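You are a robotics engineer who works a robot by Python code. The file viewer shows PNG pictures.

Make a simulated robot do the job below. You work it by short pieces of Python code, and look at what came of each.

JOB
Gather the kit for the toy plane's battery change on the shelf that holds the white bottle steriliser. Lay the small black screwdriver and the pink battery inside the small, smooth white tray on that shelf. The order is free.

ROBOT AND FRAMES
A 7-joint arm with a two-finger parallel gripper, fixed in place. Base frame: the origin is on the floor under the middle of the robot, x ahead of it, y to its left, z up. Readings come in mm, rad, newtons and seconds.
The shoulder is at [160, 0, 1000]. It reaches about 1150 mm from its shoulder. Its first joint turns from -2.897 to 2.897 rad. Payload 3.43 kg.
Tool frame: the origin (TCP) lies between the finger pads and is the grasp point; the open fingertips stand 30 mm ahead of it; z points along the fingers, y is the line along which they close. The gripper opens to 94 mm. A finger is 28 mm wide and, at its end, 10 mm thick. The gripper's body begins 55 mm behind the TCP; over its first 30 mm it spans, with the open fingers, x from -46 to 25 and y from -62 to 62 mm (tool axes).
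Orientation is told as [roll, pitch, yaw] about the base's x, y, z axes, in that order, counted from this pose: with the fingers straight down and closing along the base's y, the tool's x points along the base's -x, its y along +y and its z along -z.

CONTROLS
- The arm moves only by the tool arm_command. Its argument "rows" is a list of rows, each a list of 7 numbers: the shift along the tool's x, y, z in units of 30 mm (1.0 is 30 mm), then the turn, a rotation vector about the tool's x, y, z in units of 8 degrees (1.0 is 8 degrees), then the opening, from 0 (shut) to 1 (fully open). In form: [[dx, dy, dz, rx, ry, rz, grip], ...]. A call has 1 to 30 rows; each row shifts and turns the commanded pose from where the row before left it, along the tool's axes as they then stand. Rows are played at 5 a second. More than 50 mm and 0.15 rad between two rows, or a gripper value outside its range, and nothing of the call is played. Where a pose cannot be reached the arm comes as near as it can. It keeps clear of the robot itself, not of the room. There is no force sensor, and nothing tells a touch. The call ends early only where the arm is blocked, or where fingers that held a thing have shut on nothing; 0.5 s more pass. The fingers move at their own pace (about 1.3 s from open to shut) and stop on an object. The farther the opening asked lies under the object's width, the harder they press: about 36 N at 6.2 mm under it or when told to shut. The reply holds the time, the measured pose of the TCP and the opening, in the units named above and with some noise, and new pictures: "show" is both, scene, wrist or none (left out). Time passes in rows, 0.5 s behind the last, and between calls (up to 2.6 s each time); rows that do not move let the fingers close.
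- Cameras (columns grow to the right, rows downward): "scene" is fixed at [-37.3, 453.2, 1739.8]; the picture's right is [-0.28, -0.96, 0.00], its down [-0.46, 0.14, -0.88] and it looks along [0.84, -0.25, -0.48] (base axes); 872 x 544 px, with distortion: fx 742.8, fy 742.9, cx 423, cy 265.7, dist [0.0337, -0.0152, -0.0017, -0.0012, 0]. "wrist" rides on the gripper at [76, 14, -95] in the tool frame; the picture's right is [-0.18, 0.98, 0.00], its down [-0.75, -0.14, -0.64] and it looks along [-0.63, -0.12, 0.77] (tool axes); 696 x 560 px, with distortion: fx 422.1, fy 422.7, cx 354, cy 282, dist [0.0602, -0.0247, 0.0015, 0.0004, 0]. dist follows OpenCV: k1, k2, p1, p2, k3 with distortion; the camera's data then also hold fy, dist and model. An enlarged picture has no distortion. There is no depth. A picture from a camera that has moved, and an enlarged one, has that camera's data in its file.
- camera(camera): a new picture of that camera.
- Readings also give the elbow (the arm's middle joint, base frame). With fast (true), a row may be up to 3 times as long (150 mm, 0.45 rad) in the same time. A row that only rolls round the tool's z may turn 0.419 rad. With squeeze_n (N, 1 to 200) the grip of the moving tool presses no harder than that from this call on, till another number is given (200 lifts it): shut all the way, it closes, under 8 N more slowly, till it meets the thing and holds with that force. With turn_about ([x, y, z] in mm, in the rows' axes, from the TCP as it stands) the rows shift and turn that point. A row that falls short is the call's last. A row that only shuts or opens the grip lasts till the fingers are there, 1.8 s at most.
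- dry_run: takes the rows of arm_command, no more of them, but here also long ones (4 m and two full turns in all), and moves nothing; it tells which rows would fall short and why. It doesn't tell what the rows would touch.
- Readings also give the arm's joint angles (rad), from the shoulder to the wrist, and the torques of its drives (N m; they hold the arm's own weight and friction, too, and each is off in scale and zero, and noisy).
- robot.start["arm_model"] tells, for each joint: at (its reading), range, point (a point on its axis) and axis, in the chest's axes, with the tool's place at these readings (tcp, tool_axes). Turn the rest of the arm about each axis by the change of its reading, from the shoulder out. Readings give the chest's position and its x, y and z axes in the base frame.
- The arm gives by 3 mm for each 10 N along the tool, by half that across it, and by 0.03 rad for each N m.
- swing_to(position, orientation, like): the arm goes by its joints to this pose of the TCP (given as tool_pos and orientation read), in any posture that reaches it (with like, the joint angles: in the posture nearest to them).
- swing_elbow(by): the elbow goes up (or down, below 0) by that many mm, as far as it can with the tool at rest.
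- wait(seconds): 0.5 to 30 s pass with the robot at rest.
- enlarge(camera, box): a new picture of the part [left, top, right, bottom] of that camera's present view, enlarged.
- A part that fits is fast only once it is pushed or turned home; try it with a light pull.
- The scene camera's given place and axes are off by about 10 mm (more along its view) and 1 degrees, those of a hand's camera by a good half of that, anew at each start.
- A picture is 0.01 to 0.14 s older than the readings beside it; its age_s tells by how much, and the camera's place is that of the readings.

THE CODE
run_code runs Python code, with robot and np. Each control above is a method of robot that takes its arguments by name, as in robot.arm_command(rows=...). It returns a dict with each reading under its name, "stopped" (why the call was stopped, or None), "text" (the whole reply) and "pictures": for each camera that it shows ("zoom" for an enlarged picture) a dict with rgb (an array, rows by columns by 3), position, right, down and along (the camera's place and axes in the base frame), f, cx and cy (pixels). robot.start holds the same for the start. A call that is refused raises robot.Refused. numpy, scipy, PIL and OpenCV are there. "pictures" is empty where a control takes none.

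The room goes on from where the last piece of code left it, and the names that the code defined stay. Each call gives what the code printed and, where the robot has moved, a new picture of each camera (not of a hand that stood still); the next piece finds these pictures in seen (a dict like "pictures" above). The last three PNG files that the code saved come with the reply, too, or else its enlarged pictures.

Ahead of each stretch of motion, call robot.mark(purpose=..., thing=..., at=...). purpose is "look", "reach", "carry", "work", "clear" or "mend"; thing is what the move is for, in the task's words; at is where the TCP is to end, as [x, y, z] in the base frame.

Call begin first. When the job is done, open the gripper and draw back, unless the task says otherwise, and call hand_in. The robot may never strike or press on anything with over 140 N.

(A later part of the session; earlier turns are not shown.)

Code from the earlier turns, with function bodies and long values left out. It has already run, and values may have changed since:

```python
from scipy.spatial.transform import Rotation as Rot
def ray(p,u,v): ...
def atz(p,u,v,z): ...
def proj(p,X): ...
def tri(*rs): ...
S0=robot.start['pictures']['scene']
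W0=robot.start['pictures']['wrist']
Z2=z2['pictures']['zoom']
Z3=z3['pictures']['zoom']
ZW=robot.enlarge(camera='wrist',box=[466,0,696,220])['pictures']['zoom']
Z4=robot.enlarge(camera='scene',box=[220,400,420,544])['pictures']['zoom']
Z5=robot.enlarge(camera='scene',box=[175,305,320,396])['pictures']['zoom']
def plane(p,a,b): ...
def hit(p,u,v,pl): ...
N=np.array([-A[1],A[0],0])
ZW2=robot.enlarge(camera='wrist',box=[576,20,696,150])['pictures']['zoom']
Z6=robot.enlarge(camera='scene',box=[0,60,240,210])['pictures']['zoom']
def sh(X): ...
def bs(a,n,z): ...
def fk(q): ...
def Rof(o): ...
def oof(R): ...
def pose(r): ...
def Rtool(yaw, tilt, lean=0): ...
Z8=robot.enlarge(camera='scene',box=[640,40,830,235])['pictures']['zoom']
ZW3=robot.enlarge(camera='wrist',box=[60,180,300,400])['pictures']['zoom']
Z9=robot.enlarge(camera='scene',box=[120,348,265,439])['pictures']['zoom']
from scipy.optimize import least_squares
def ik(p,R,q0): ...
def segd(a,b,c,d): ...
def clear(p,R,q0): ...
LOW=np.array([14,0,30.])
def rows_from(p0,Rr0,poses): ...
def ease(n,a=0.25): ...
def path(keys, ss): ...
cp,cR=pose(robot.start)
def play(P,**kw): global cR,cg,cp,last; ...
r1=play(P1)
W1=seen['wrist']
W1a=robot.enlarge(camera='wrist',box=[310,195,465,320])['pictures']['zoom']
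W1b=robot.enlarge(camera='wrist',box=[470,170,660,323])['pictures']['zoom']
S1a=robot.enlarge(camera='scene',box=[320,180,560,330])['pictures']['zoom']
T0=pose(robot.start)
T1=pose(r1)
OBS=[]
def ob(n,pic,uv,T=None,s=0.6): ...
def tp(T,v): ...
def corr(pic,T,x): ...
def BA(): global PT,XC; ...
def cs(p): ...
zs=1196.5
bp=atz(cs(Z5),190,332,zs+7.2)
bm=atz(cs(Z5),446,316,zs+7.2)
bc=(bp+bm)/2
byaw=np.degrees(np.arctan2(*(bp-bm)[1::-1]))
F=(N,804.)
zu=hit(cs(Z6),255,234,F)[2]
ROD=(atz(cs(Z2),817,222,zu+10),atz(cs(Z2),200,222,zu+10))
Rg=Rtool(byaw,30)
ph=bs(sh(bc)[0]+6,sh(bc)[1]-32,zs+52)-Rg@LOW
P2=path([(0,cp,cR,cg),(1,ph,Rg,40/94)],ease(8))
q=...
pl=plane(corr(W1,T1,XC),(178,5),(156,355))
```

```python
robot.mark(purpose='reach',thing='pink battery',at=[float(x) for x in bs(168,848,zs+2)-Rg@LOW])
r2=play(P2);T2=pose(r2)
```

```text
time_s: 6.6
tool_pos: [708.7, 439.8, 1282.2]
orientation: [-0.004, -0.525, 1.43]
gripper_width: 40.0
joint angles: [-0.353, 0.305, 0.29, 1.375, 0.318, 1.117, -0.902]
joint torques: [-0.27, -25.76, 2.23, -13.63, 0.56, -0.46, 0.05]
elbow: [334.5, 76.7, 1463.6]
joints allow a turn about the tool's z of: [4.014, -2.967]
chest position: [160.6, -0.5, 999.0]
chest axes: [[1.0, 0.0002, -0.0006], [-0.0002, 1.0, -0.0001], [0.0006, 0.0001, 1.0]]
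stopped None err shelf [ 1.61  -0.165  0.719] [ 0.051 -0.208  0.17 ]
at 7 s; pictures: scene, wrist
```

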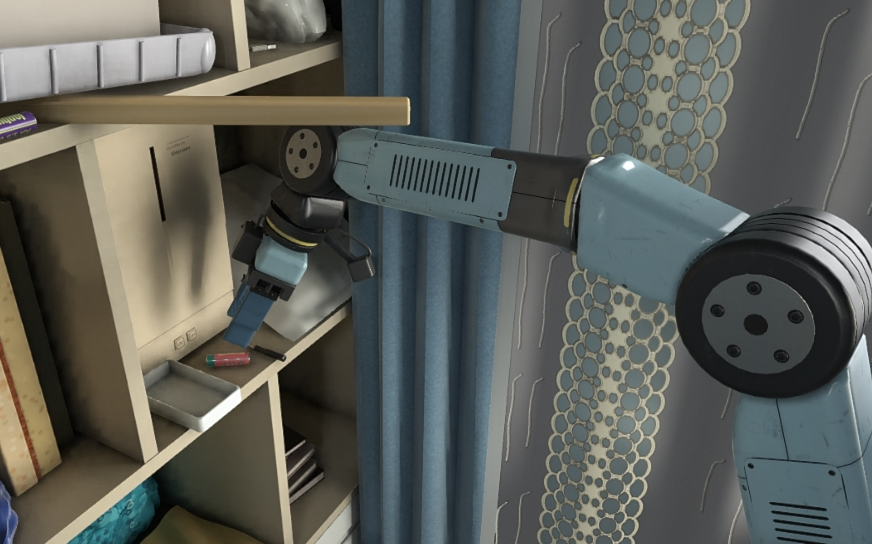

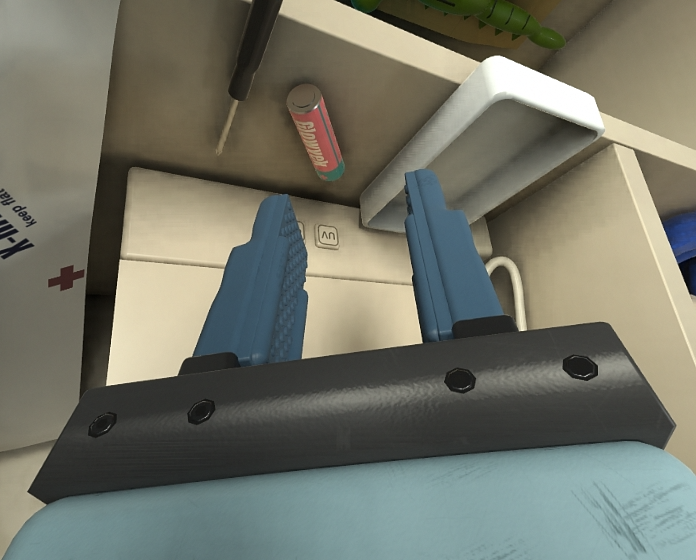

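```python
W2=seen['wrist'];S2=seen['scene']
W2a=robot.enlarge(camera='wrist',box=[190,55,440,256])['pictures']['zoom']
W2b=robot.enlarge(camera='wrist',box=[345,35,645,276])['pictures']['zoom']
S2a=robot.enlarge(camera='scene',box=[165,280,315,374])['pictures']['zoom']
```

```text
at 7 s; pictures: 023_zoom.png, 024_zoom.png, 025_zoom.png
```

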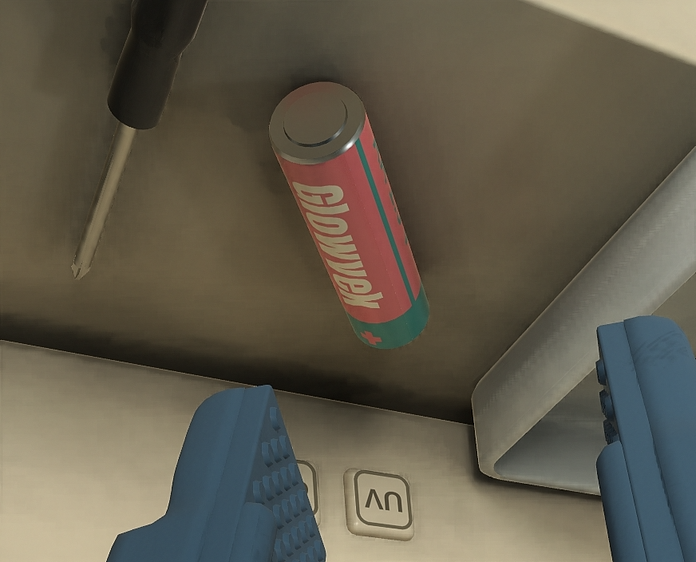

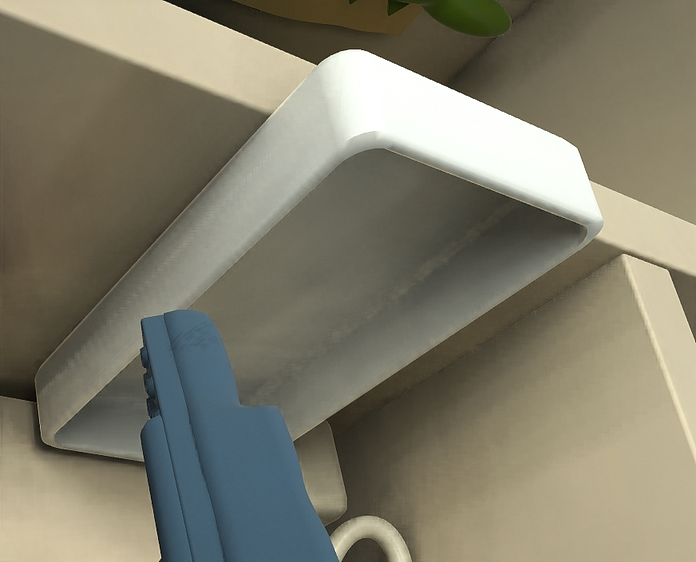

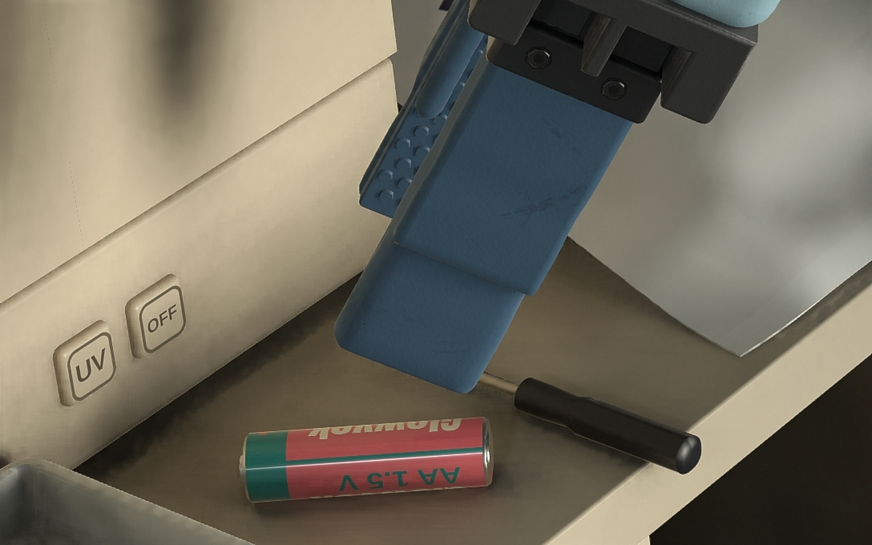

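```python
for p in (W2,W2a,W2b): print(p['position'],p['along'],p['right'])
OBS=[o for o in OBS if isinstance(o[0],str)]
ob('sdtip',W2a,(77,280),T2);ob('bat-',W2a,(316,121),T2);ob('UV',W2a,(383,501),T2);ob('UV',S2a,(91,366));ob('divR',W2b,(624,254),T2);ob('divL',W2b,(668,270),T2)
FO=[(1,-1,ZW3,(432,69),T0,94,1),(-1,-1,ZW3,(502,218),T0,94,1),(1,1,ZW,(134,400),T0,94,1),(-1,-1,Z8,(510,457),T0,94,0),(1,-1,Z8,(559,486),T0,94,0),(1,1,Z8,(322,513),T0,94,0),
    (1,-1,W2a,(271,386),T2,40,1),(1,1,W2a,(597,327),T2,40,1),(-1,-1,S2a,(361,205),T2,40,0)]
FO2=[(-1,1,S2a,(330,344),T2,40,0),(1,1,S2a,(468,397),T2,40,0),(-1,1,S1a,(169,489),T1,56.2,0),(1,1,S1a,(253,536),T1,56.2,0)]
TS=[T0,T1,T2]
def BA():
    global XC,PT,FP,DT
    names=sorted({o[0] for o in OBS});m=15+6*len(TS)
    X0=[tri(*[ray(o[1],*o[2]) for o in OBS if o[0]==n])[0] for n in names]
    def idx(T): return [i for i,t in enumerate(TS) if t is T][0]
    def mv(X,T,x,sg):
        d=x[15+6*idx(T):][:6]*sg;return T[0]+Rot.from_rotvec(d[3:]).apply(X-T[0])+d[:3]
    def f(x):
        r=[x[0:3]/8,x[3:6]/0.012,x[6:9]/4,x[9:12]/0.008,x[12:15]/np.array([1,1,.5]),x[15:m]/np.tile([.5,.5,.5,.002,.002,.002],len(TS))]
        for n,pic,uv,T,s in OBS:
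            X=x[m+3*names.index(n):][:3]
            if T is not None: X=mv(X,T,x,-1)
            r.append((proj(corr(pic,T,x),X)[0]-uv)/(pic['f']/(742.8 if T is None else 422.1))/s)
        for L,outer in ((FO,0),(FO2,1)):
            for sx,sy,pic,uv,T,w,isw in L:
                X=tp(T,(sx*14,sy*(w/2+8),30)) if outer else tp(T,(sx*(13.5+x[12]),sy*(w/2+1+x[13]),29.7+x[14]))
                if not isw: X=mv(X,T,x,1)
                r.append((proj(corr(pic,T if isw else None,x),X)[0]-uv)/(pic['f']/(422.1 if isw else 742.8))/(1.2 if outer or isw else .6))
        return np.concatenate(r)
    sol=least_squares(f,np.r_[np.zeros(m),np.ravel(X0)],x_scale='jac');XC=sol.x[:12];FP=sol.x[12:15];DT=sol.x[15:m].reshape(-1,6)
    C=np.sqrt(np.diag(np.linalg.inv(sol.jac.T@sol.jac)))
    PT={n:sol.x[m+3*i:m+3+3*i] for i,n in enumerate(names)}
    print('cams',XC[:3],np.degrees(XC[3:6]),XC[6:9],np.degrees(XC[9:]),FP);print(DT)
    for i,n in enumerate(names): print(n,sh(PT[n]).round(1),C[m+3*i:m+3+3*i].round(1))
    print(sol.fun[m:].reshape(-1,2).round(1).tolist())
BA()
```

```text
[ 677.   331.2 1326. ] [ 0.253  0.903 -0.346] [-0.95   0.3    0.088]
[ 677.   331.2 1326. ] [ 0.253  0.903 -0.346] [-0.95   0.3    0.088]
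[ 677.   331.2 1326. ] [ 0.253  0.903 -0.346] [-0.95   0.3    0.088]
cams [-0.176 -3.53  -5.891] [-0.741  0.311  0.76 ] [  6.375   0.726 -10.565] [-0.386 -0.423  0.205] [-0.018  0.112 -0.044]
[[-0.008  0.059  0.002 -0.     0.    -0.   ]
 [ 0.182 -0.001 -0.077 -0.    -0.001 -0.001]
 [-0.174 -0.044  0.098  0.001  0.001  0.   ]]
OFF [ 161.1  895.3 1227.5] [1.2 1.2 1.1]
UV [ 141.   894.9 1227.4] [0.9 1.1 1. ]
bag [ 244.1  812.1 1199.3] [1.2 1.  1.2]
bat- [ 181.7  827.1 1206.6] [0.7 0.9 1. ]
divL [  -0.5  800.7 1200.4] [0.9 0.9 1. ]
divR [  15.9  801.4 1199.8] [0.9 0.9 1. ]
ldL [ 185.2  805.1 1179.9] [1.  1.  1.2]
ldR [ 202.9  805.  1180.2] [1.  1.  1.2]
ldfoot [200.4 805.1 857.3] [4.8 3.1 6.7]
sdend [ 205.8  793.6 1203.5] [0.9 0.9 1.1]
sdtip [ 203.7  878.1 1203.6] [1.1 1.1 1.2]
[[0.1, -0.0], [0.9, -0.4], [0.2, 0.4], [0.4, 0.3], [0.1, 0.2], [-0.0, 0.2], [0.0, 0.0], [-0.0, 0.0], [-0.3, -0.4], [-0.2, -0.2], [0.2, 1.0], [-1.1, 0.3], [0.0, 0.0], [-0.0, 0.0], [-0.1, -0.2], [0.0, -0.2], [0.1, 0.2], [-0.0, 0.2], [-0.3, -0.3], [-0.3, -0.4], [-0.5, 0.1], [-0.2, -0.1], [-0.1, 0.2], [0.2, 0.5], [0.1, -0.1], [0.6, 0.5], [2.2, -0.9], [1.2, -1.5], [2.7, -0.8], [-0.1, -0.3], [-1.0, -0.1], [1.2, 0.4], [-3.6, 1.1], [-2.0, 1.0], [0.0, -0.8], [0.5, -0.7], [0.2, -0.8], [-0.7, 0.0], [-1.0, -0.3]]
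at 7 s; pictures: none, as the robot has not moved
```

```python
def Cm(p):
    U,_,V=np.linalg.svd(np.c_[p['right'],p['down'],p['along']]);return U@V
RC=T0[1].T@Cm(W0);PC=T0[1].T@(W0['position']-T0[0]);print(RC.T,PC)
for p,T in ((ZW,T0),(ZW3,T0),(W1,T1),(W2,T2)):
    print(T[1].T@(p['position']-T[0]),np.degrees(Rot.from_matrix(T[1].T@Cm(p)@RC.T).as_rotvec()))
c=robot.camera(camera='wrist');print(c['text'],c.keys())
```

```text
[[-0.183  0.983  0.   ]
 [-0.754 -0.141 -0.642]
 [-0.631 -0.118  0.767]] [ 74.783  13.075 -95.925]
[ 75.182  13.375 -95.725] [ 0.008  0.023 -0.001]
[ 75.182  13.375 -95.725] [ 0.008  0.023 -0.001]
[ 76.669  14.927 -95.924] [ 0.066 -0.134  0.091]
[ 74.941  15.77  -94.088] [ 0.085 -0.024  0.13 ]
taken dict_keys(['stopped', 'text', 'taken', 'pictures'])
at 7 s; pictures: none, as the robot has not moved
```

```python
PC=np.array([76,14,-95.])
def Tof(p):
    R=Cm(p)@RC.T;return p['position']-R@PC,R
def avgT(T,*pics):
    L=[T]+[Tof(p) for p in pics]
    pp=np.mean([t[0] for t in L],0);RR=Rot.from_matrix([t[1] for t in L]).mean().as_matrix()
    T[0][:]=pp;T[1][:]=RR
avgT(T0,W0,ZW);avgT(T1,W1);avgT(T2,W2);print(sh(T2[0]-cp))
def corr(pic,T,x):
    q=dict(pic)
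    if T is None:
        dR=Rot.from_rotvec(x[3:6]).as_matrix();q['position']=pic['position']+x[0:3]
        for k in ('right','down','along'): q[k]=dR@pic[k]
    else:
        M=T[1]@Rot.from_rotvec(x[9:12]).as_matrix()@RC;q['position']=T[0]+T[1]@(PC+x[6:9])
        q['right'],q['down'],q['along']=M.T
    return q
BA()
def cw(p,T): return corr(p,T,XC)
def line2(p1,a,b,p2,c,d):
    pl=plane(p1,a,b);return [sh(hit(p2,*uv,pl)).round(1) for uv in (c,d)]
w=cw(W2b,T2);s9=cs(Z9)
print('left rim outer',line2(w,(585,245),(294,441),s9,(165,290),(455,420)))
print('right rim inner',line2(w,(350,155),(188,309),s9,(320,82),(690,231)))
zs=PT['bat-'][2]-7.1
for h in (18,20):
  print(h)
  for nm,p,uv in [('L out',w,(585,245)),('L out',w,(294,441)),('R in',w,(350,155)),('R in',w,(188,309)),('R in',w,(60,427)),('F in',w,(390,150)),('F in',w,(575,222)),('B out',w,(60,449)),('B out',w,(140,461)),('sR out',s9,(320,71)),('sR out',s9,(700,224)),('sL in',s9,(165,285)),('sL in',s9,(452,412)),('sF in',s9,(490,409)),('sF in',s9,(692,250)),('sB out',s9,(275,73)),('sB out',s9,(140,162))]:
    print('  ',nm,sh(atz(p,*uv,zs+h)).round(1))
for nm,p,uv in [('R bot',w,(320,62)),('R bot',w,(45,358)),('F bot',w,(370,53)),('F bot',w,(570,143)),('sL bot',s9,(185,377)),('sL bot',s9,(465,502)),('sF bot',s9,(505,501)),('sF bot',s9,(720,326))]:
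    print(nm,sh(atz(p,*uv,zs)).round(1))
```

```text
[ 0.62  -0.077  0.612]
cams [-1.089 -5.26  -4.043] [-0.683  0.37   0.907] [  5.62   1.85 -10.82] [-0.133 -0.373  0.346] [0.094 0.082 0.035]
[[ 0.003  0.089 -0.025 -0.     0.    -0.   ]
 [ 0.021 -0.018  0.076  0.    -0.    -0.   ]
 [-0.02  -0.05  -0.035  0.     0.     0.   ]]
OFF [ 161.2  896.9 1226.7] [1.2 1.2 1.2]
UV [ 141.1  896.6 1226.9] [0.9 1.1 1. ]
bag [ 244.3  813.2 1198.7] [1.2 1.  1.3]
bat- [ 181.9  828.3 1205.9] [0.7 0.9 1. ]
divL [  -0.5  801.8 1199.7] [0.9 0.9 1. ]
divR [  15.9  802.4 1199.2] [0.9 0.9 1. ]
ldL [ 185.3  806.2 1179.3] [1.  1.  1.2]
ldR [ 203.   806.1 1179.6] [1.  1.  1.2]
ldfoot [202.4 807.8 851.6] [4.8 3.1 6.8]
sdend [ 205.9  794.5 1203. ] [0.9 0.9 1.1]
sdtip [ 204.2  880.1 1202.7] [1.1 1.1 1.2]
[[-0.1, -0.2], [0.3, -0.1], [0.2, 0.4], [0.1, 0.3], [0.1, 0.2], [-0.0, 0.1], [0.0, 0.1], [-0.0, 0.1], [-0.3, -0.6], [0.3, -0.2], [0.3, 0.7], [-0.6, 0.3], [-0.0, -0.0], [0.0, -0.0], [-0.2, -0.3], [0.0, -0.2], [0.1, 0.2], [-0.0, 0.1], [-0.1, -0.2], [-0.1, -0.2], [-0.1, -0.1], [-0.1, -0.0], [-0.0, 0.1], [0.0, 0.1], [-0.1, -0.2], [0.3, 0.3], [0.2, -0.0], [-0.4, -0.3], [0.4, 0.1], [-0.1, -0.4], [-0.9, -0.1], [1.2, 0.4], [-0.5, -0.1], [0.3, 0.1], [-0.0, -0.0], [0.4, -0.2], [0.1, -0.4], [-0.3, 0.1], [-0.7, -0.3]]
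left rim outer [array([  57.8,  860.6, 1219.1]), array([  59.1,  789.7, 1219. ])]
right rim inner [array([ 118.3,  885.6, 1218.5]), array([ 120.3,  791.8, 1218.8])]
18
   L out [  55.6  791.4 1216.8]
   L out [  53.8  874.6 1216.8]
   R in [ 118.3  792.  1216.8]
   R in [ 117.5  836.9 1216.8]
   R in [ 117.5  888.  1216.8]
   F in [ 112.8  788.5 1216.8]
   F in [  64.2  787.8 1216.8]
   B out [ 111.6  898.  1216.8]
   B out [  87.3  897.3 1216.8]
   sR out [ 122.4  890.3 1216.8]
   sR out [ 124.7  793.6 1216.8]
   sL in [  60.6  864.3 1216.8]
   sL in [  62.1  793.8 1216.8]
   sF in [  66.1  788.7 1216.8]
   sF in [ 118.1  789.5 1216.8]
   sB out [ 117.4  897.3 1216.8]
   sB out [  83.8  897.2 1216.8]
20
   L out [  58.8  789.9 1218.8]
   L out [  57.   871.7 1218.8]
   R in [ 120.4  790.5 1218.8]
   R in [ 119.6  834.6 1218.8]
   R in [ 119.6  884.9 1218.8]
   F in [ 114.9  787.1 1218.8]
   F in [  67.2  786.4 1218.8]
   B out [ 113.8  894.8 1218.8]
   B out [  89.9  894.  1218.8]
   sR out [ 120.6  888.  1218.8]
   sR out [ 122.9  791.6 1218.8]
   sL in [  59.   862.1 1218.8]
   sL in [  60.5  791.8 1218.8]
   sF in [  64.5  786.7 1218.8]
   sF in [ 116.3  787.5 1218.8]
   sB out [ 115.6  894.9 1218.8]
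   sB out [  82.2  894.8 1218.8]
R bot [ 121.1  791.  1198.8]
R bot [ 120.3  886.6 1198.8]
F bot [ 114.4  786.2 1198.8]
F bot [  60.9  785.5 1198.8]
sL bot [  58.1  860.4 1198.8]
sL bot [  59.9  791.7 1198.8]
sF bot [  63.7  785.9 1198.8]
sF bot [ 120.   786.8 1198.8]
at 7 s; pictures: none, as the robot has not moved
```

```python
zs=1198.7
bp=atz(cs(Z5),190,332,zs+7.2);bm=PT['bat-'];bc=(bp+bm)/2;bd=(bp-bm)/np.linalg.norm(bp-bm)
byaw=np.degrees(np.arctan2(bd[1],bd[0]));print(sh(bp),sh(bm),sh(bc),np.linalg.norm(bp-bm),byaw)
print('wrist far end',sh(atz(cw(W2a,T2),390,313,zs+7.2)))
Rg=Rtool(byaw,30)
lc=bc-3.5*bd;lc[2]=zs+1.6
pg=lc-Rg@LOW
pmid=pg+np.array([0,0,20.])-bd*5
P3=path([(0,cp,cR,cg),(0.62,pmid,Rg,30/94),(1,pg,Rg,30/94)],ease(7,0.35))
print([sh(p+R@LOW).round(1) for p,R,g in P3])
robot.mark(purpose='reach',thing='pink battery',at=[float(x) for x in pg])
r3=play(P3)
S3a=robot.enlarge(camera='scene',box=[165,300,315,394])['pictures']['zoom']
W3a=robot.enlarge(camera='wrist',box=[250,120,450,281])['pictures']['zoom']
```

```text
[ 151.47   868.563 1205.9  ] [ 181.85   828.349 1205.889] [ 166.66   848.456 1205.894] 50.40019203964099 81.069929301216
wrist far end [ 152.429  865.841 1205.9  ]
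[array([ 172.8,  821.5, 1245.7]), array([ 173.1,  828.8, 1239.3]), array([ 173. ,  836.4, 1230.6]), array([ 172. ,  841.3, 1221.5]), array([ 170.2,  843.9, 1211.8]), array([ 169.2,  845.2, 1204. ]), array([ 168.8,  845.7, 1200.3])]
time_s: 8.3
tool_pos: [726.5, 462.0, 1234.3]
orientation: [-0.002, -0.526, 1.42]
gripper_width: 30.6
joint angles: [-0.372, 0.368, 0.293, 1.395, 0.304, 1.031, -0.902]
joint torques: [0.22, -27.4, 2.65, -13.8, 0.55, -0.41, -0.05]
elbow: [357.7, 92.9, 1448.8]
joints allow a turn about the tool's z of: [4.189, -2.967]
chest position: [160.6, -0.5, 999.0]
chest axes: [[1.0, 0.0002, -0.0006], [-0.0002, 1.0, 0.0], [0.0006, 0.0, 1.0]]
stopped None err shelf [1.831 0.164 1.019] [ 0.121 -0.119  0.233]
at 8 s; pictures: scene, wrist, 028_zoom.png, 029_zoom.png
```

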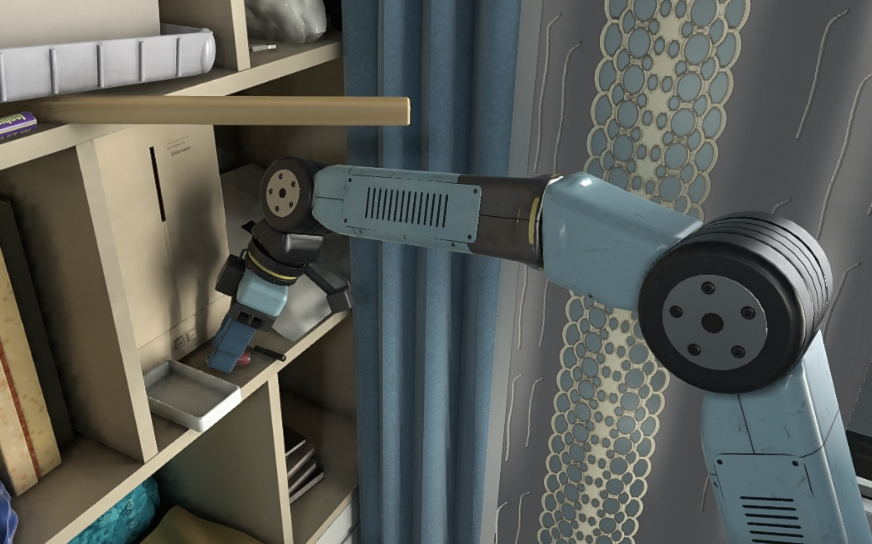

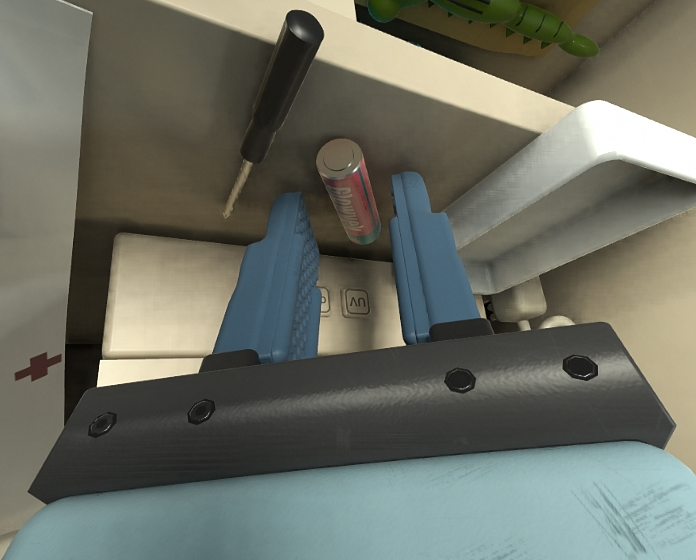

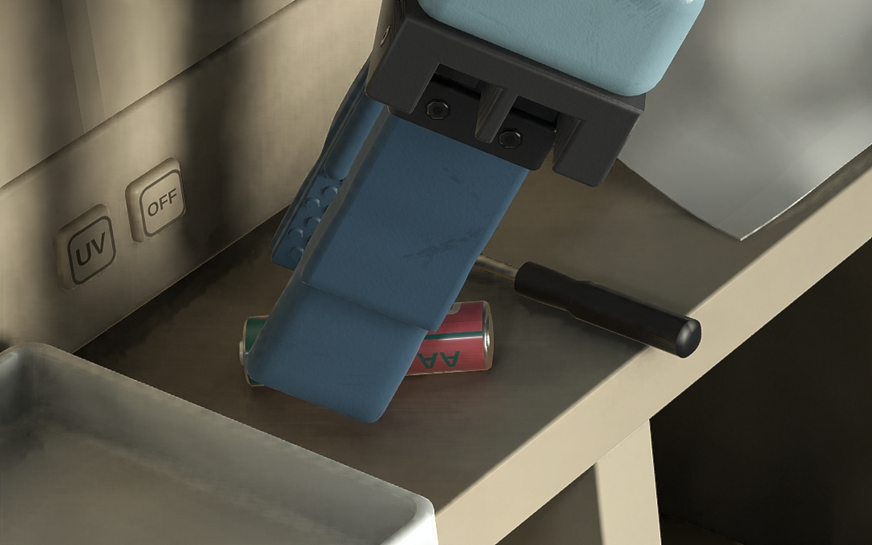

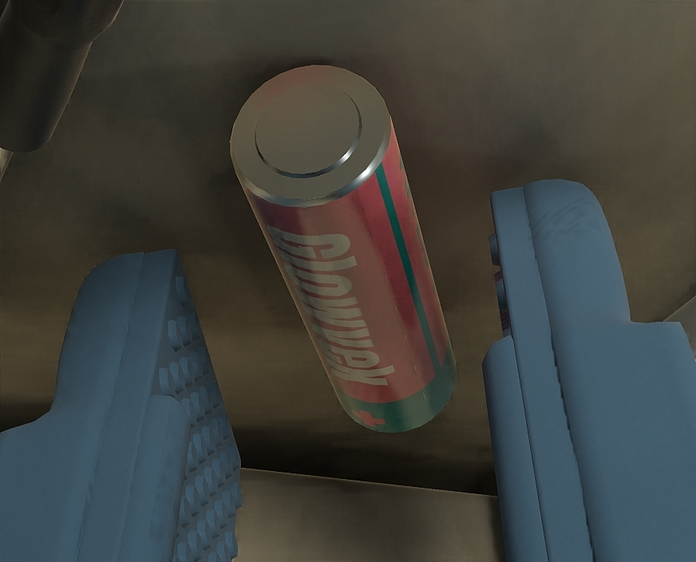

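```python
W3=seen['wrist'];T3=pose(r3);avgT(T3,W3,W3a);TS.append(T3)
W3b=robot.enlarge(camera='wrist',box=[130,0,410,226])['pictures']['zoom']
ob('bat-',W3a,(309,133),T3);ob('sdtip',W3,(225,218),T3,1);ob('UV',W3,(357,303),T3,1);ob('bag',W3,(89,10),T3,1.5)
FO+=[(1,-1,W3a,(176,250),T3,30.3,1),(1,1,W3a,(490,194),T3,30.3,1),(-1,-1,S3a,(273,260),T3,30.3,0)]
FO2+=[(-1,1,S3a,(242,375),T3,30.3,0),(1,1,S3a,(377,427),T3,30.3,0)]
BA()
print('low corner',sh(tp(T3,LOW)),'bat- in tool',T3[1].T@(PT['bat-']-T3[0]))
```

```text
cams [-0.505 -4.489 -4.571] [-0.7    0.338  0.835] [ 5.58   1.536 -9.91 ] [-0.181 -0.505  0.256] [ 0.099 -0.068 -0.006]
[[ 0.001  0.117 -0.039 -0.     0.    -0.001]
 [ 0.075 -0.056  0.133  0.001 -0.    -0.   ]
 [-0.093 -0.122  0.348  0.     0.     0.   ]
 [ 0.019  0.078 -0.425 -0.    -0.     0.   ]]
OFF [ 161.2  896.2 1227.5] [1.  1.  0.9]
UV [ 141.2  895.9 1227.9] [0.6 0.9 0.7]
bag [ 244.2  812.2 1199.7] [0.9 0.8 1.1]
bat- [ 181.8  828.  1206.9] [0.5 0.8 0.8]
divL [  -0.2  801.7 1200.3] [0.7 0.8 0.9]
divR [  16.2  802.4 1199.8] [0.7 0.8 0.9]
ldL [ 185.3  805.8 1180.1] [0.8 0.8 1. ]
ldR [ 202.9  805.7 1180.4] [0.9 0.8 1. ]
ldfoot [202.8 807.9 852.7] [4.5 3.  6.4]
sdend [ 205.8  794.2 1203.8] [0.8 0.8 0.9]
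sdtip [ 203.9  879.3 1203.8] [0.8 0.9 0.9]
[[-0.2, -0.3], [0.6, 0.0], [0.0, 0.1], [0.3, 0.7], [0.6, 0.2], [-0.4, -0.3], [0.0, 0.1], [-0.0, 0.1], [-0.4, -0.6], [0.2, -0.1], [0.2, 0.7], [-0.6, 0.4], [-0.1, -0.1], [0.0, -0.1], [-0.2, -0.4], [0.0, -0.3], [0.1, 0.1], [-0.0, 0.1], [-0.2, -0.2], [-0.2, -0.3], [-0.2, -0.2], [0.1, 0.2], [-0.0, 0.5], [0.2, -0.1], [-0.1, -0.3], [0.4, 0.2], [-0.1, -0.4], [-0.1, -0.1], [0.1, -0.7], [0.2, 0.4], [-0.1, -0.0], [-0.6, -0.1], [0.7, 0.2], [-0.3, -0.4], [-1.0, -0.1], [1.6, 0.4], [-0.5, -0.1], [0.2, 0.2], [-0.5, 0.2], [-0.1, 0.0], [0.0, 0.1], [0.1, 0.9], [0.2, -0.2], [-0.1, -0.3], [-0.3, 0.2], [-0.7, -0.1], [0.7, 0.0], [0.1, -0.4]]
low corner [ 170.387  845.551 1202.296] bat- in tool [29.784  1.527 15.513]
at 8 s; pictures: 031_zoom.png
```

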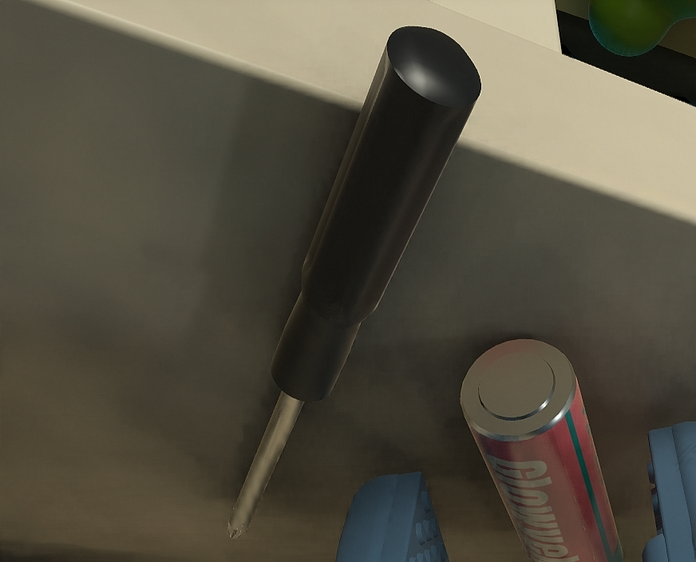

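```python
zs=1199.6
pg=cp+cR@np.array([0,1.3,0])+np.array([0,0,-1.0])
robot.mark(purpose='reach',thing='pink battery',at=[float(x) for x in pg])
r4=play([(pg,cR,24/94),(pg,cR,0)],squeeze_n=20)
W4a=robot.enlarge(camera='wrist',box=[250,120,450,281])['pictures']['zoom']
```

```text
time_s: 10.0
tool_pos: [725.9, 462.8, 1234.0]
orientation: [0.001, -0.527, 1.418]
gripper_width: 12.9
joint angles: [-0.372, 0.368, 0.293, 1.396, 0.305, 1.031, -0.901]
joint torques: [-0.3, -27.35, 2.32, -14.04, 0.4, -0.41, 0.0]
elbow: [357.7, 92.9, 1448.8]
joints allow a turn about the tool's z of: [4.189, -2.967]
chest position: [160.6, -0.5, 999.0]
chest axes: [[1.0, 0.0001, -0.0006], [-0.0001, 1.0, -0.0001], [0.0006, 0.0001, 1.0]]
stopped None err shelf [1.876 1.072 1.719] [0.2   0.019 0.204]
at 10 s; pictures: scene, wrist, 033_zoom.png
```

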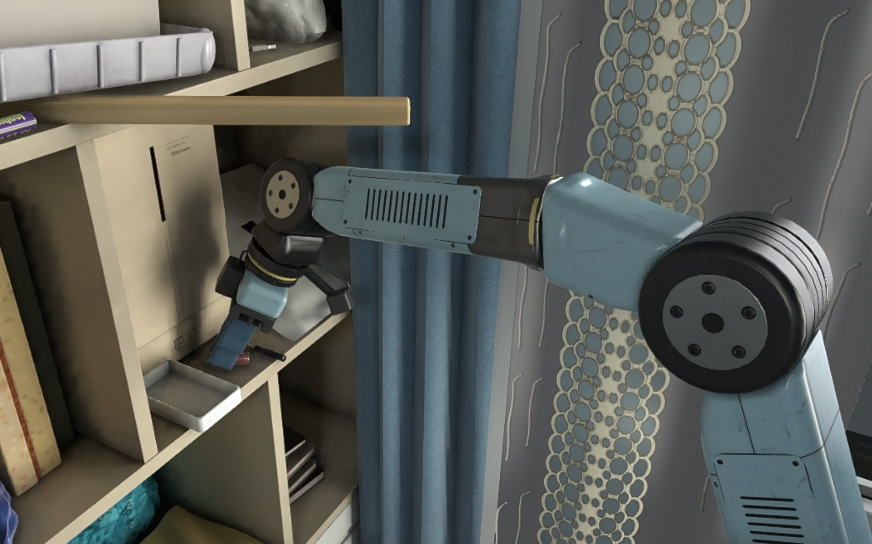

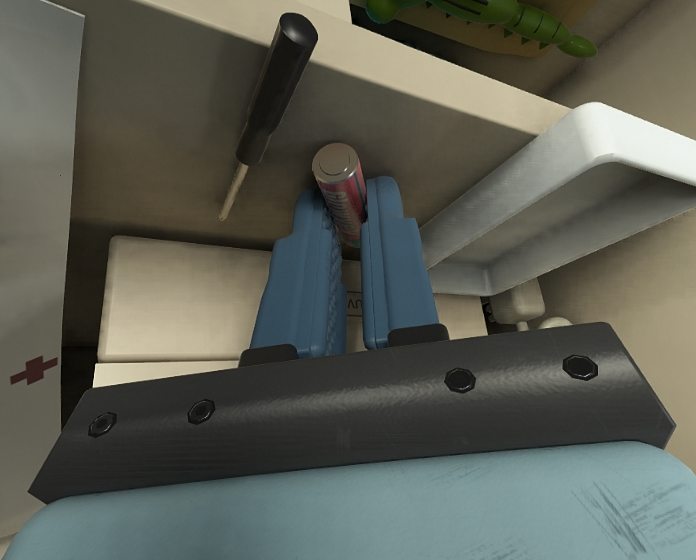

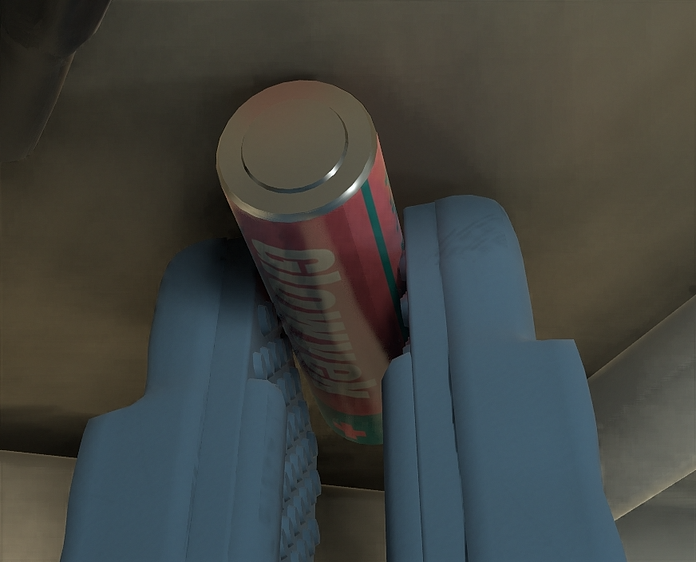

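```python
lc0=cp+cR@LOW;print(sh(lc0));zg_cmd=lc0[2]
Rp=Rtool(45,30)
def lpath(keys,ss):
    return [(p-R@LOW,R,g) for p,R,g in path(keys,ss)]
keys=[(0,lc0,cR,0),(0.3,lc0+bs(-5,-1,27),Rtool(77,30),0),(0.55,bs(135,850,zg_cmd+35),Rtool(63,30),0),(1,bs(94.5,858.5,zg_cmd+29),Rp,0)]
P5=lpath(keys,ease(10))
q=np.array(r4['joint angles'])
for p,R,g in P5:
    q,d=clear(p,R,q);print(sh(p+R@LOW).round(),d)
robot.mark(purpose='carry',thing='pink battery',at=[float(x) for x in bs(94.5,858.5,zg_cmd+2.5)-Rp@LOW])
r5=play(P5)
W5a=robot.enlarge(camera='wrist',box=[170,0,540,298])['pictures']['zoom']
S5a=robot.enlarge(camera='scene',box=[110,320,300,439])['pictures']['zoom']
```

```text
[ 167.732  844.879 1199.3  ]
[ 168.  845. 1204.] {'rod': 108, 'wrist': array([ 230.,  760., 1415.]), 'elb': array([ 338.,  118., 1453.])}
[ 167.  845. 1214.] {'rod': 102, 'wrist': array([ 227.,  759., 1425.]), 'elb': array([ 336.,  117., 1454.])}
[ 164.  844. 1224.] {'rod': 96, 'wrist': array([ 222.,  756., 1434.]), 'elb': array([ 332.,  116., 1456.])}
[ 157.  845. 1230.] {'rod': 89, 'wrist': array([ 207.,  752., 1440.]), 'elb': array([ 324.,  116., 1458.])}
[ 141.  849. 1234.] {'rod': 81, 'wrist': array([ 180.,  751., 1444.]), 'elb': array([ 315.,  120., 1461.])}
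[ 128.  852. 1234.] {'rod': 79, 'wrist': array([ 157.,  750., 1445.]), 'elb': array([ 309.,  124., 1462.])}
[ 116.  854. 1234.] {'rod': 81, 'wrist': array([ 137.,  751., 1444.]), 'elb': array([ 304.,  128., 1462.])}
[ 105.  856. 1232.] {'rod': 85, 'wrist': array([ 117.,  752., 1443.]), 'elb': array([ 300.,  133., 1462.])}
[  98.  858. 1230.] {'rod': 88, 'wrist': array([ 103.,  753., 1440.]), 'elb': array([ 298.,  137., 1461.])}
[  94.  858. 1228.] {'rod': 91, 'wrist': array([  96.,  753., 1439.]), 'elb': array([ 297.,  138., 1461.])}
time_s: 12.4
tool_pos: [682.1, 525.2, 1264.1]
orientation: [0.001, -0.521, 0.788]
gripper_width: 12.9
joint angles: [-0.717, 0.314, 0.098, 1.396, -0.047, 0.911, 0.033]
joint torques: [-0.14, -26.71, 1.24, -13.52, 0.09, -0.68, 0.02]
elbow: [304.7, 131.4, 1460.6]
joints allow a turn about the tool's z of: [3.142, -3.665]
chest position: [160.6, -0.5, 999.0]
chest axes: [[1.0, 0.0001, -0.0006], [-0.0001, 1.0, -0.0001], [0.0006, 0.0001, 1.0]]
stopped None err shelf [ 1.479 -0.129  2.819] [-0.07   0.14   0.178]
at 12 s; pictures: scene, wrist, 036_zoom.png, 037_zoom.png
```

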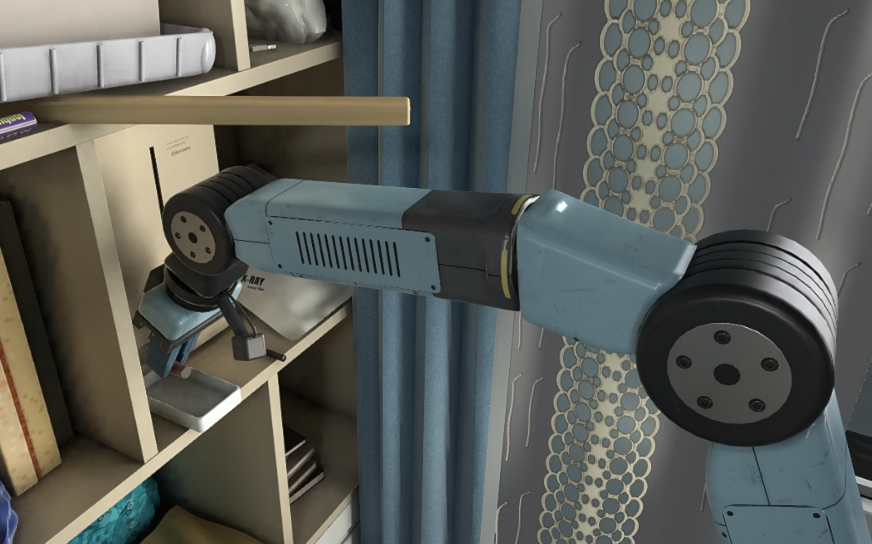

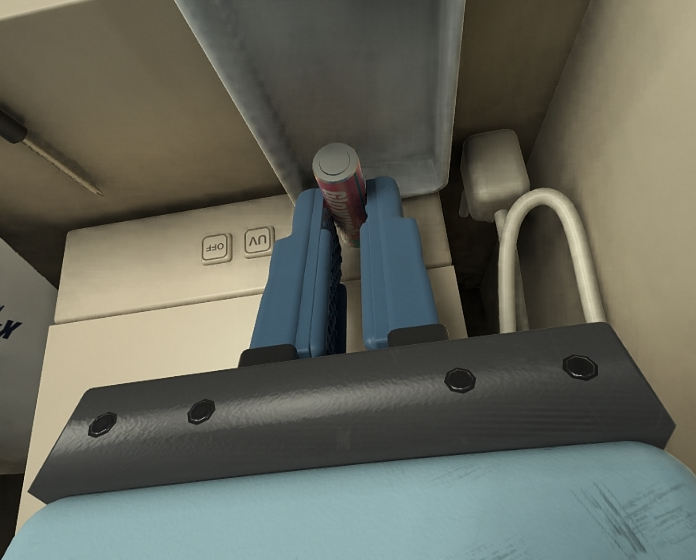

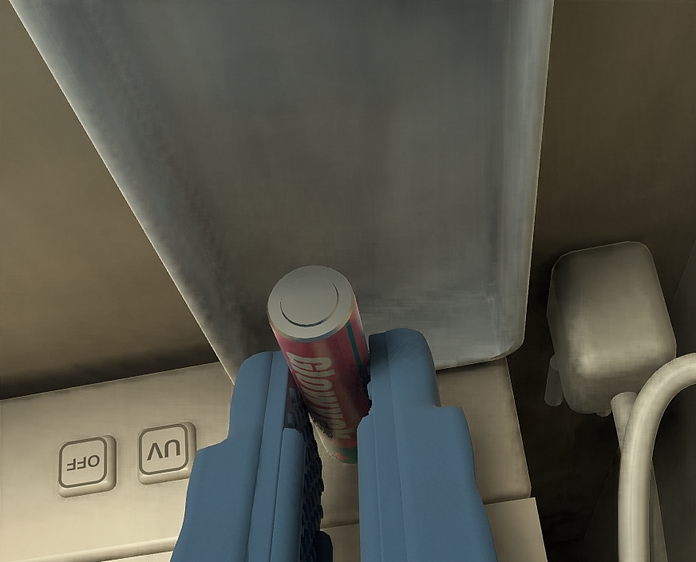

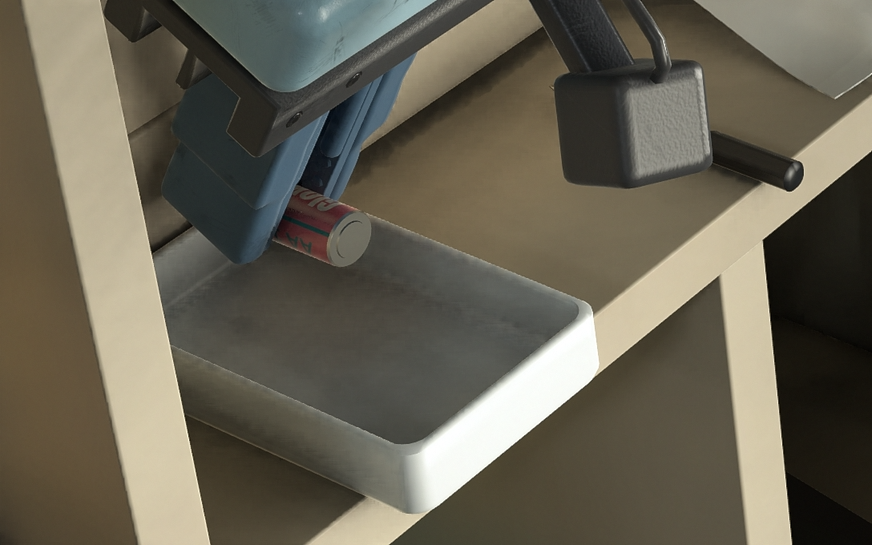

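```python
W5=seen['wrist'];T5=pose(r5);avgT(T5,W5,W5a);TS.append(T5)
ob('OFF',W5a,(86,464),T5);ob('UV',W5a,(165,452),T5);ob('sdtip',W5,(103,195),T5,1)
ob('bat5',W5a,(310,302),T5);ob('bat5',S5a,(351,239))
BA()
print('low corner',sh(tp(T5,LOW)),'cmd',sh(cp+cR@LOW),'bat- in tool',T5[1].T@(PT['bat5']-T5[0]))
w=cw(W5a,T5)
for nm,uv in [('R',(10,0)),('R',(230,380)),('L',(553,0)),('L',(524,338)),('B',(440,370)),('B',(500,358))]: print(nm,sh(atz(w,*uv,zs+20)).round(1))
for r in (r2,r3,r4,r5): print(sh(fk(r['joint angles'])[0]-r['tool_pos']))
```

```text
cams [-0.857 -4.982 -4.505] [-0.675  0.327  0.867] [ 5.696  1.424 -9.743] [-0.202 -0.558  0.222] [ 0.125 -0.088  0.021]
[[-0.014  0.1   -0.041 -0.     0.    -0.001]
 [ 0.067 -0.063  0.12   0.001 -0.    -0.   ]
 [-0.117 -0.078  0.408  0.001  0.     0.   ]
 [-0.018  0.185 -0.333 -0.    -0.     0.   ]
 [ 0.086 -0.124 -0.136 -0.    -0.     0.   ]]
OFF [ 160.9  896.7 1227.7] [1.  0.6 0.8]
UV [ 141.1  896.  1228.1] [0.6 0.6 0.6]
bag [ 244.1  812.3 1199.8] [0.9 0.8 1. ]
bat- [ 181.7  828.1 1206.9] [0.5 0.7 0.7]
bat5 [  96.4  838.  1236.2] [1.3 0.9 1.2]
divL [  -0.4  801.8 1200.3] [0.7 0.7 0.8]
divR [  16.   802.4 1199.8] [0.7 0.7 0.8]
ldL [ 185.1  805.9 1180.2] [0.8 0.8 1. ]
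ldR [ 202.8  805.8 1180.5] [0.9 0.8 1. ]
ldfoot [202.8 808.4 852.5] [4.4 2.9 6.3]
sdend [ 205.7  794.3 1203.8] [0.8 0.8 0.9]
sdtip [ 203.8  879.2 1203.9] [0.6 0.7 0.7]
[[0.1, -0.3], [0.6, -0.2], [0.1, 0.1], [0.2, 0.7], [0.7, 0.2], [-0.4, -0.4], [-0.5, -0.0], [0.2, 0.4], [-0.4, -0.7], [0.2, -0.1], [0.1, 0.7], [-0.7, 0.4], [-0.1, -0.2], [0.0, -0.1], [-0.2, -0.4], [0.0, -0.3], [0.1, 0.1], [-0.0, 0.1], [-0.2, -0.3], [-0.2, -0.3], [-0.1, -0.4], [0.1, 0.2], [-0.1, 0.9], [0.1, -0.3], [-0.0, -0.3], [0.4, 0.2], [-0.1, -0.4], [-0.0, -0.2], [0.1, -0.5], [0.2, 0.4], [-0.3, -0.3], [-0.0, -0.5], [0.2, 0.9], [-0.0, 0.0], [0.1, 0.2], [-0.2, -0.1], [-0.6, -0.1], [0.8, 0.2], [-0.3, -0.4], [-1.0, -0.1], [1.5, 0.4], [-0.5, -0.1], [0.2, 0.2], [-0.3, 0.3], [-0.0, -0.0], [0.0, 0.1], [0.2, 0.9], [0.3, -0.2], [-0.0, -0.3], [-0.3, 0.2], [-0.7, -0.1], [0.7, -0.0], [0.1, -0.5]]
low corner [  95.976  858.497 1230.296] cmd [  94.5  858.5 1228.3] bat- in tool [28.888  0.004 14.689]
R [ 122.5  794.4 1219.6]
R [ 121.3  883.7 1219.6]
L [  58.2  808.3 1219.6]
L [  56.7  885.9 1219.6]
B [  75.1  893.7 1219.6]
B [  61.6  892.7 1219.6]
[-1.188 -1.51   4.018]
[-0.409 -1.703  3.56 ]
[ 0.344 -2.01   3.416]
[-0.251 -1.156  1.545]
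at 12 s; pictures: none, as the robot has not moved
```

```python
pp=cp+bs(-1,-2.5,-26.5)
P6=path([(0,cp,cR,0),(0.4,cp+bs(-1,-2.5,-10.5),cR,0),(1,pp,cR,0)],ease(6,0.45))
robot.mark(purpose='carry',thing='pink battery',at=[float(x) for x in pp])
r6=play(P6)
W6a=robot.enlarge(camera='wrist',box=[170,0,540,298])['pictures']['zoom']
S6a=robot.enlarge(camera='scene',box=[110,320,300,439])['pictures']['zoom']
```

```text
time_s: 13.8
tool_pos: [680.4, 522.9, 1238.8]
orientation: [-0.002, -0.526, 0.791]
gripper_width: 12.9
joint angles: [-0.717, 0.311, 0.099, 1.459, -0.052, 0.85, 0.037]
joint torques: [-0.16, -24.38, 0.83, -12.88, 0.14, -0.22, -0.05]
elbow: [301.6, 129.1, 1462.7]
joints allow a turn about the tool's z of: [3.665, -3.665]
chest position: [160.4, -0.6, 999.1]
chest axes: [[1.0, 0.0, -0.0004], [0.0, 1.0, 0.0], [0.0004, 0.0, 1.0]]
stopped None err shelf [ 2.953 -0.449  4.019] [ 0.028 -0.167  0.264]
at 14 s; pictures: scene, wrist, 040_zoom.png, 041_zoom.png
```

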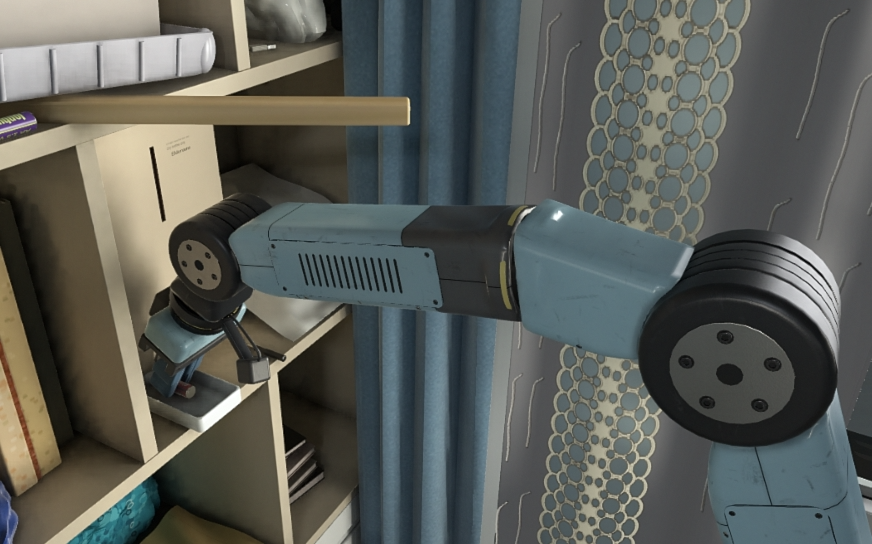

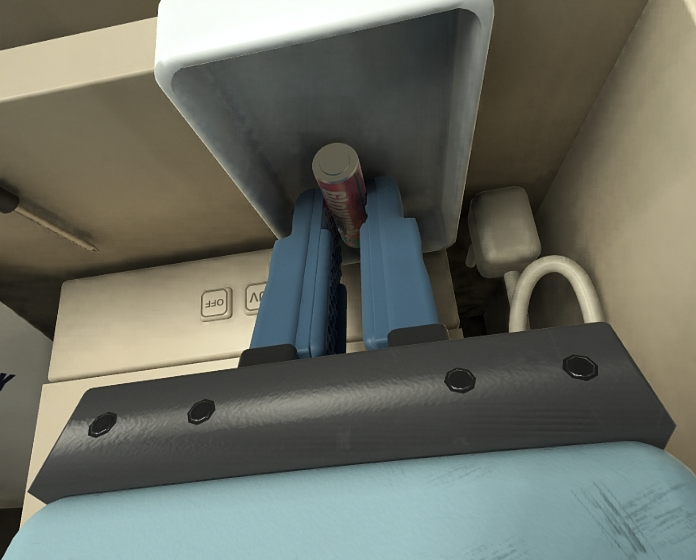

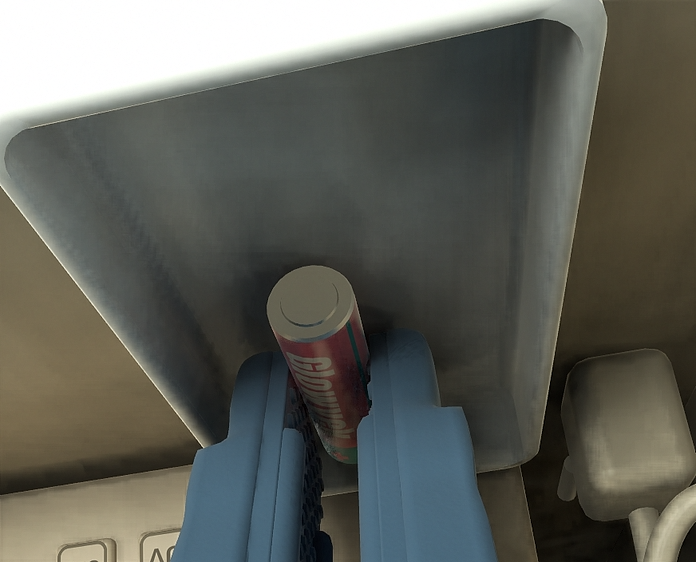

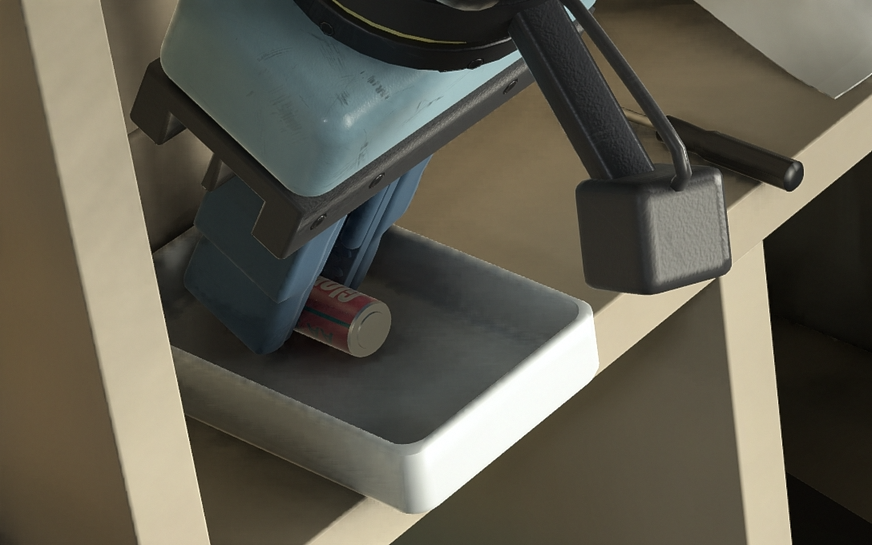

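```python
w=cw(W3b,T3)
for nm,uv in [('handle L',(385,48)),('handle R',(481,92)),('shoulder L',(302,270)),('shoulder R',(381,300)),('neck L',(272,368)),('neck R',(330,392))]: print(nm,sh(atz(w,*uv,1204)).round(1))
sd=PT['sdtip']-PT['sdend'];sd[2]=0;sd/=np.linalg.norm(sd);syaw=np.degrees(np.arctan2(sd[1],sd[0]));print(syaw)
lc0=cp+cR@LOW;print(sh(lc0))
g=20/94
up=lc0+bs(0,-6,30)
robot.mark(purpose='clear',thing='pink battery',at=[float(x) for x in up-cR@LOW])
r7=play([(cp,cR,g),(cp,cR,g)]+lpath([(0,lc0,cR,g),(1,up,cR,g)],ease(4,0.35)),show='wrist')
Rs=Rtool(syaw,21)
slc=PT['sdend']+sd*21.5;slc[2]=zs+1.0
BIAS=bs(1.4,0,1.7)
hov=slc-BIAS+bs(0,-2,17)
keys=[(0,up,cR,g),(0.65,bs(188,817,1231),Rtool(syaw,22),26/94),(1,hov,Rs,26/94)]
P8=lpath(keys,ease(8))
q=np.array(r7['joint angles']);mn=999
for p,R,_ in P8:
    q,d=clear(p,R,q);print(sh(p+R@LOW).round(),d);mn=min(mn,d['rod'])
if r7['stopped'] is None and mn>70:
    robot.mark(purpose='reach',thing='small black screwdriver',at=[float(x) for x in slc-Rs@LOW])
    r8=play(P8)
W8a=robot.enlarge(camera='wrist',box=[220,60,470,261])['pictures']['zoom']
S8a=robot.enlarge(camera='scene',box=[130,310,320,429])['pictures']['zoom']
```

```text
handle L [ 209.8  795.  1204. ]
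handle R [ 200.9  795.7 1204. ]
shoulder L [ 209.2  822.  1204. ]
shoulder R [ 200.3  823.2 1204. ]
neck L [ 208.2  838.6 1204. ]
neck R [ 200.7  840.6 1204. ]
45.30726249599028
[  93.5  856.  1201.8]
time_s: 15.6
tool_pos: [675.7, 519.0, 1267.6]
orientation: [-0.001, -0.526, 0.789]
gripper_width: 20.2
joint angles: [-0.712, 0.293, 0.103, 1.415, -0.047, 0.909, 0.033]
joint torques: [-0.44, -25.14, 1.27, -14.05, -0.11, -0.56, 0.04]
elbow: [296.4, 123.3, 1464.0]
joints allow a turn about the tool's z of: [3.142, -3.665]
chest position: [160.5, -0.5, 999.0]
chest axes: [[1.0, 0.0, -0.0005], [0.0, 1.0, -0.0001], [0.0005, 0.0001, 1.0]]
stopped None err shelf [ 2.493 -0.539  2.819] [ 0.062 -0.132  0.178]
[ 106.  845. 1232.] {'rod': 86, 'wrist': array([ 108.,  743., 1444.]), 'elb': array([ 292.,  129., 1465.])}
[ 131.  836. 1232.] {'rod': 80, 'wrist': array([ 133.,  740., 1446.]), 'elb': array([ 295.,  121., 1466.])}
[ 156.  827. 1232.] {'rod': 76, 'wrist': array([ 158.,  738., 1449.]), 'elb': array([ 299.,  116., 1467.])}
[ 175.  821. 1231.] {'rod': 76, 'wrist': array([ 177.,  739., 1452.]), 'elb': array([ 305.,  113., 1466.])}
[ 188.  817. 1231.] {'rod': 77, 'wrist': array([ 190.,  742., 1454.]), 'elb': array([ 311.,  113., 1464.])}
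[ 197.  815. 1227.] {'rod': 81, 'wrist': array([ 199.,  741., 1451.]), 'elb': array([ 313.,  111., 1464.])}
[ 203.  814. 1219.] {'rod': 86, 'wrist': array([ 204.,  742., 1444.]), 'elb': array([ 315.,  110., 1463.])}
[ 204.  814. 1216.] {'rod': 88, 'wrist': array([ 205.,  743., 1440.]), 'elb': array([ 316.,  111., 1463.])}
time_s: 17.6
tool_pos: [730.1, 419.2, 1251.1]
orientation: [0.0, -0.37, 0.792]
gripper_width: 25.8
joint angles: [-0.552, 0.304, 0.089, 1.407, 0.035, 1.066, -0.175]
joint torques: [-0.7, -26.31, 0.96, -14.0, 0.04, -0.36, 0.07]
elbow: [319.5, 104.0, 1463.2]
joints allow a turn about the tool's z of: [3.316, -2.967]
chest position: [160.6, -0.6, 999.0]
chest axes: [[1.0, 0.0, -0.0006], [0.0, 1.0, 0.0], [0.0006, 0.0, 1.0]]
stopped None err shelf [1.831 0.324 2.175] [ 0.142 -0.14   0.071]
at 18 s; pictures: scene, wrist, 045_zoom.png, 046_zoom.png
```

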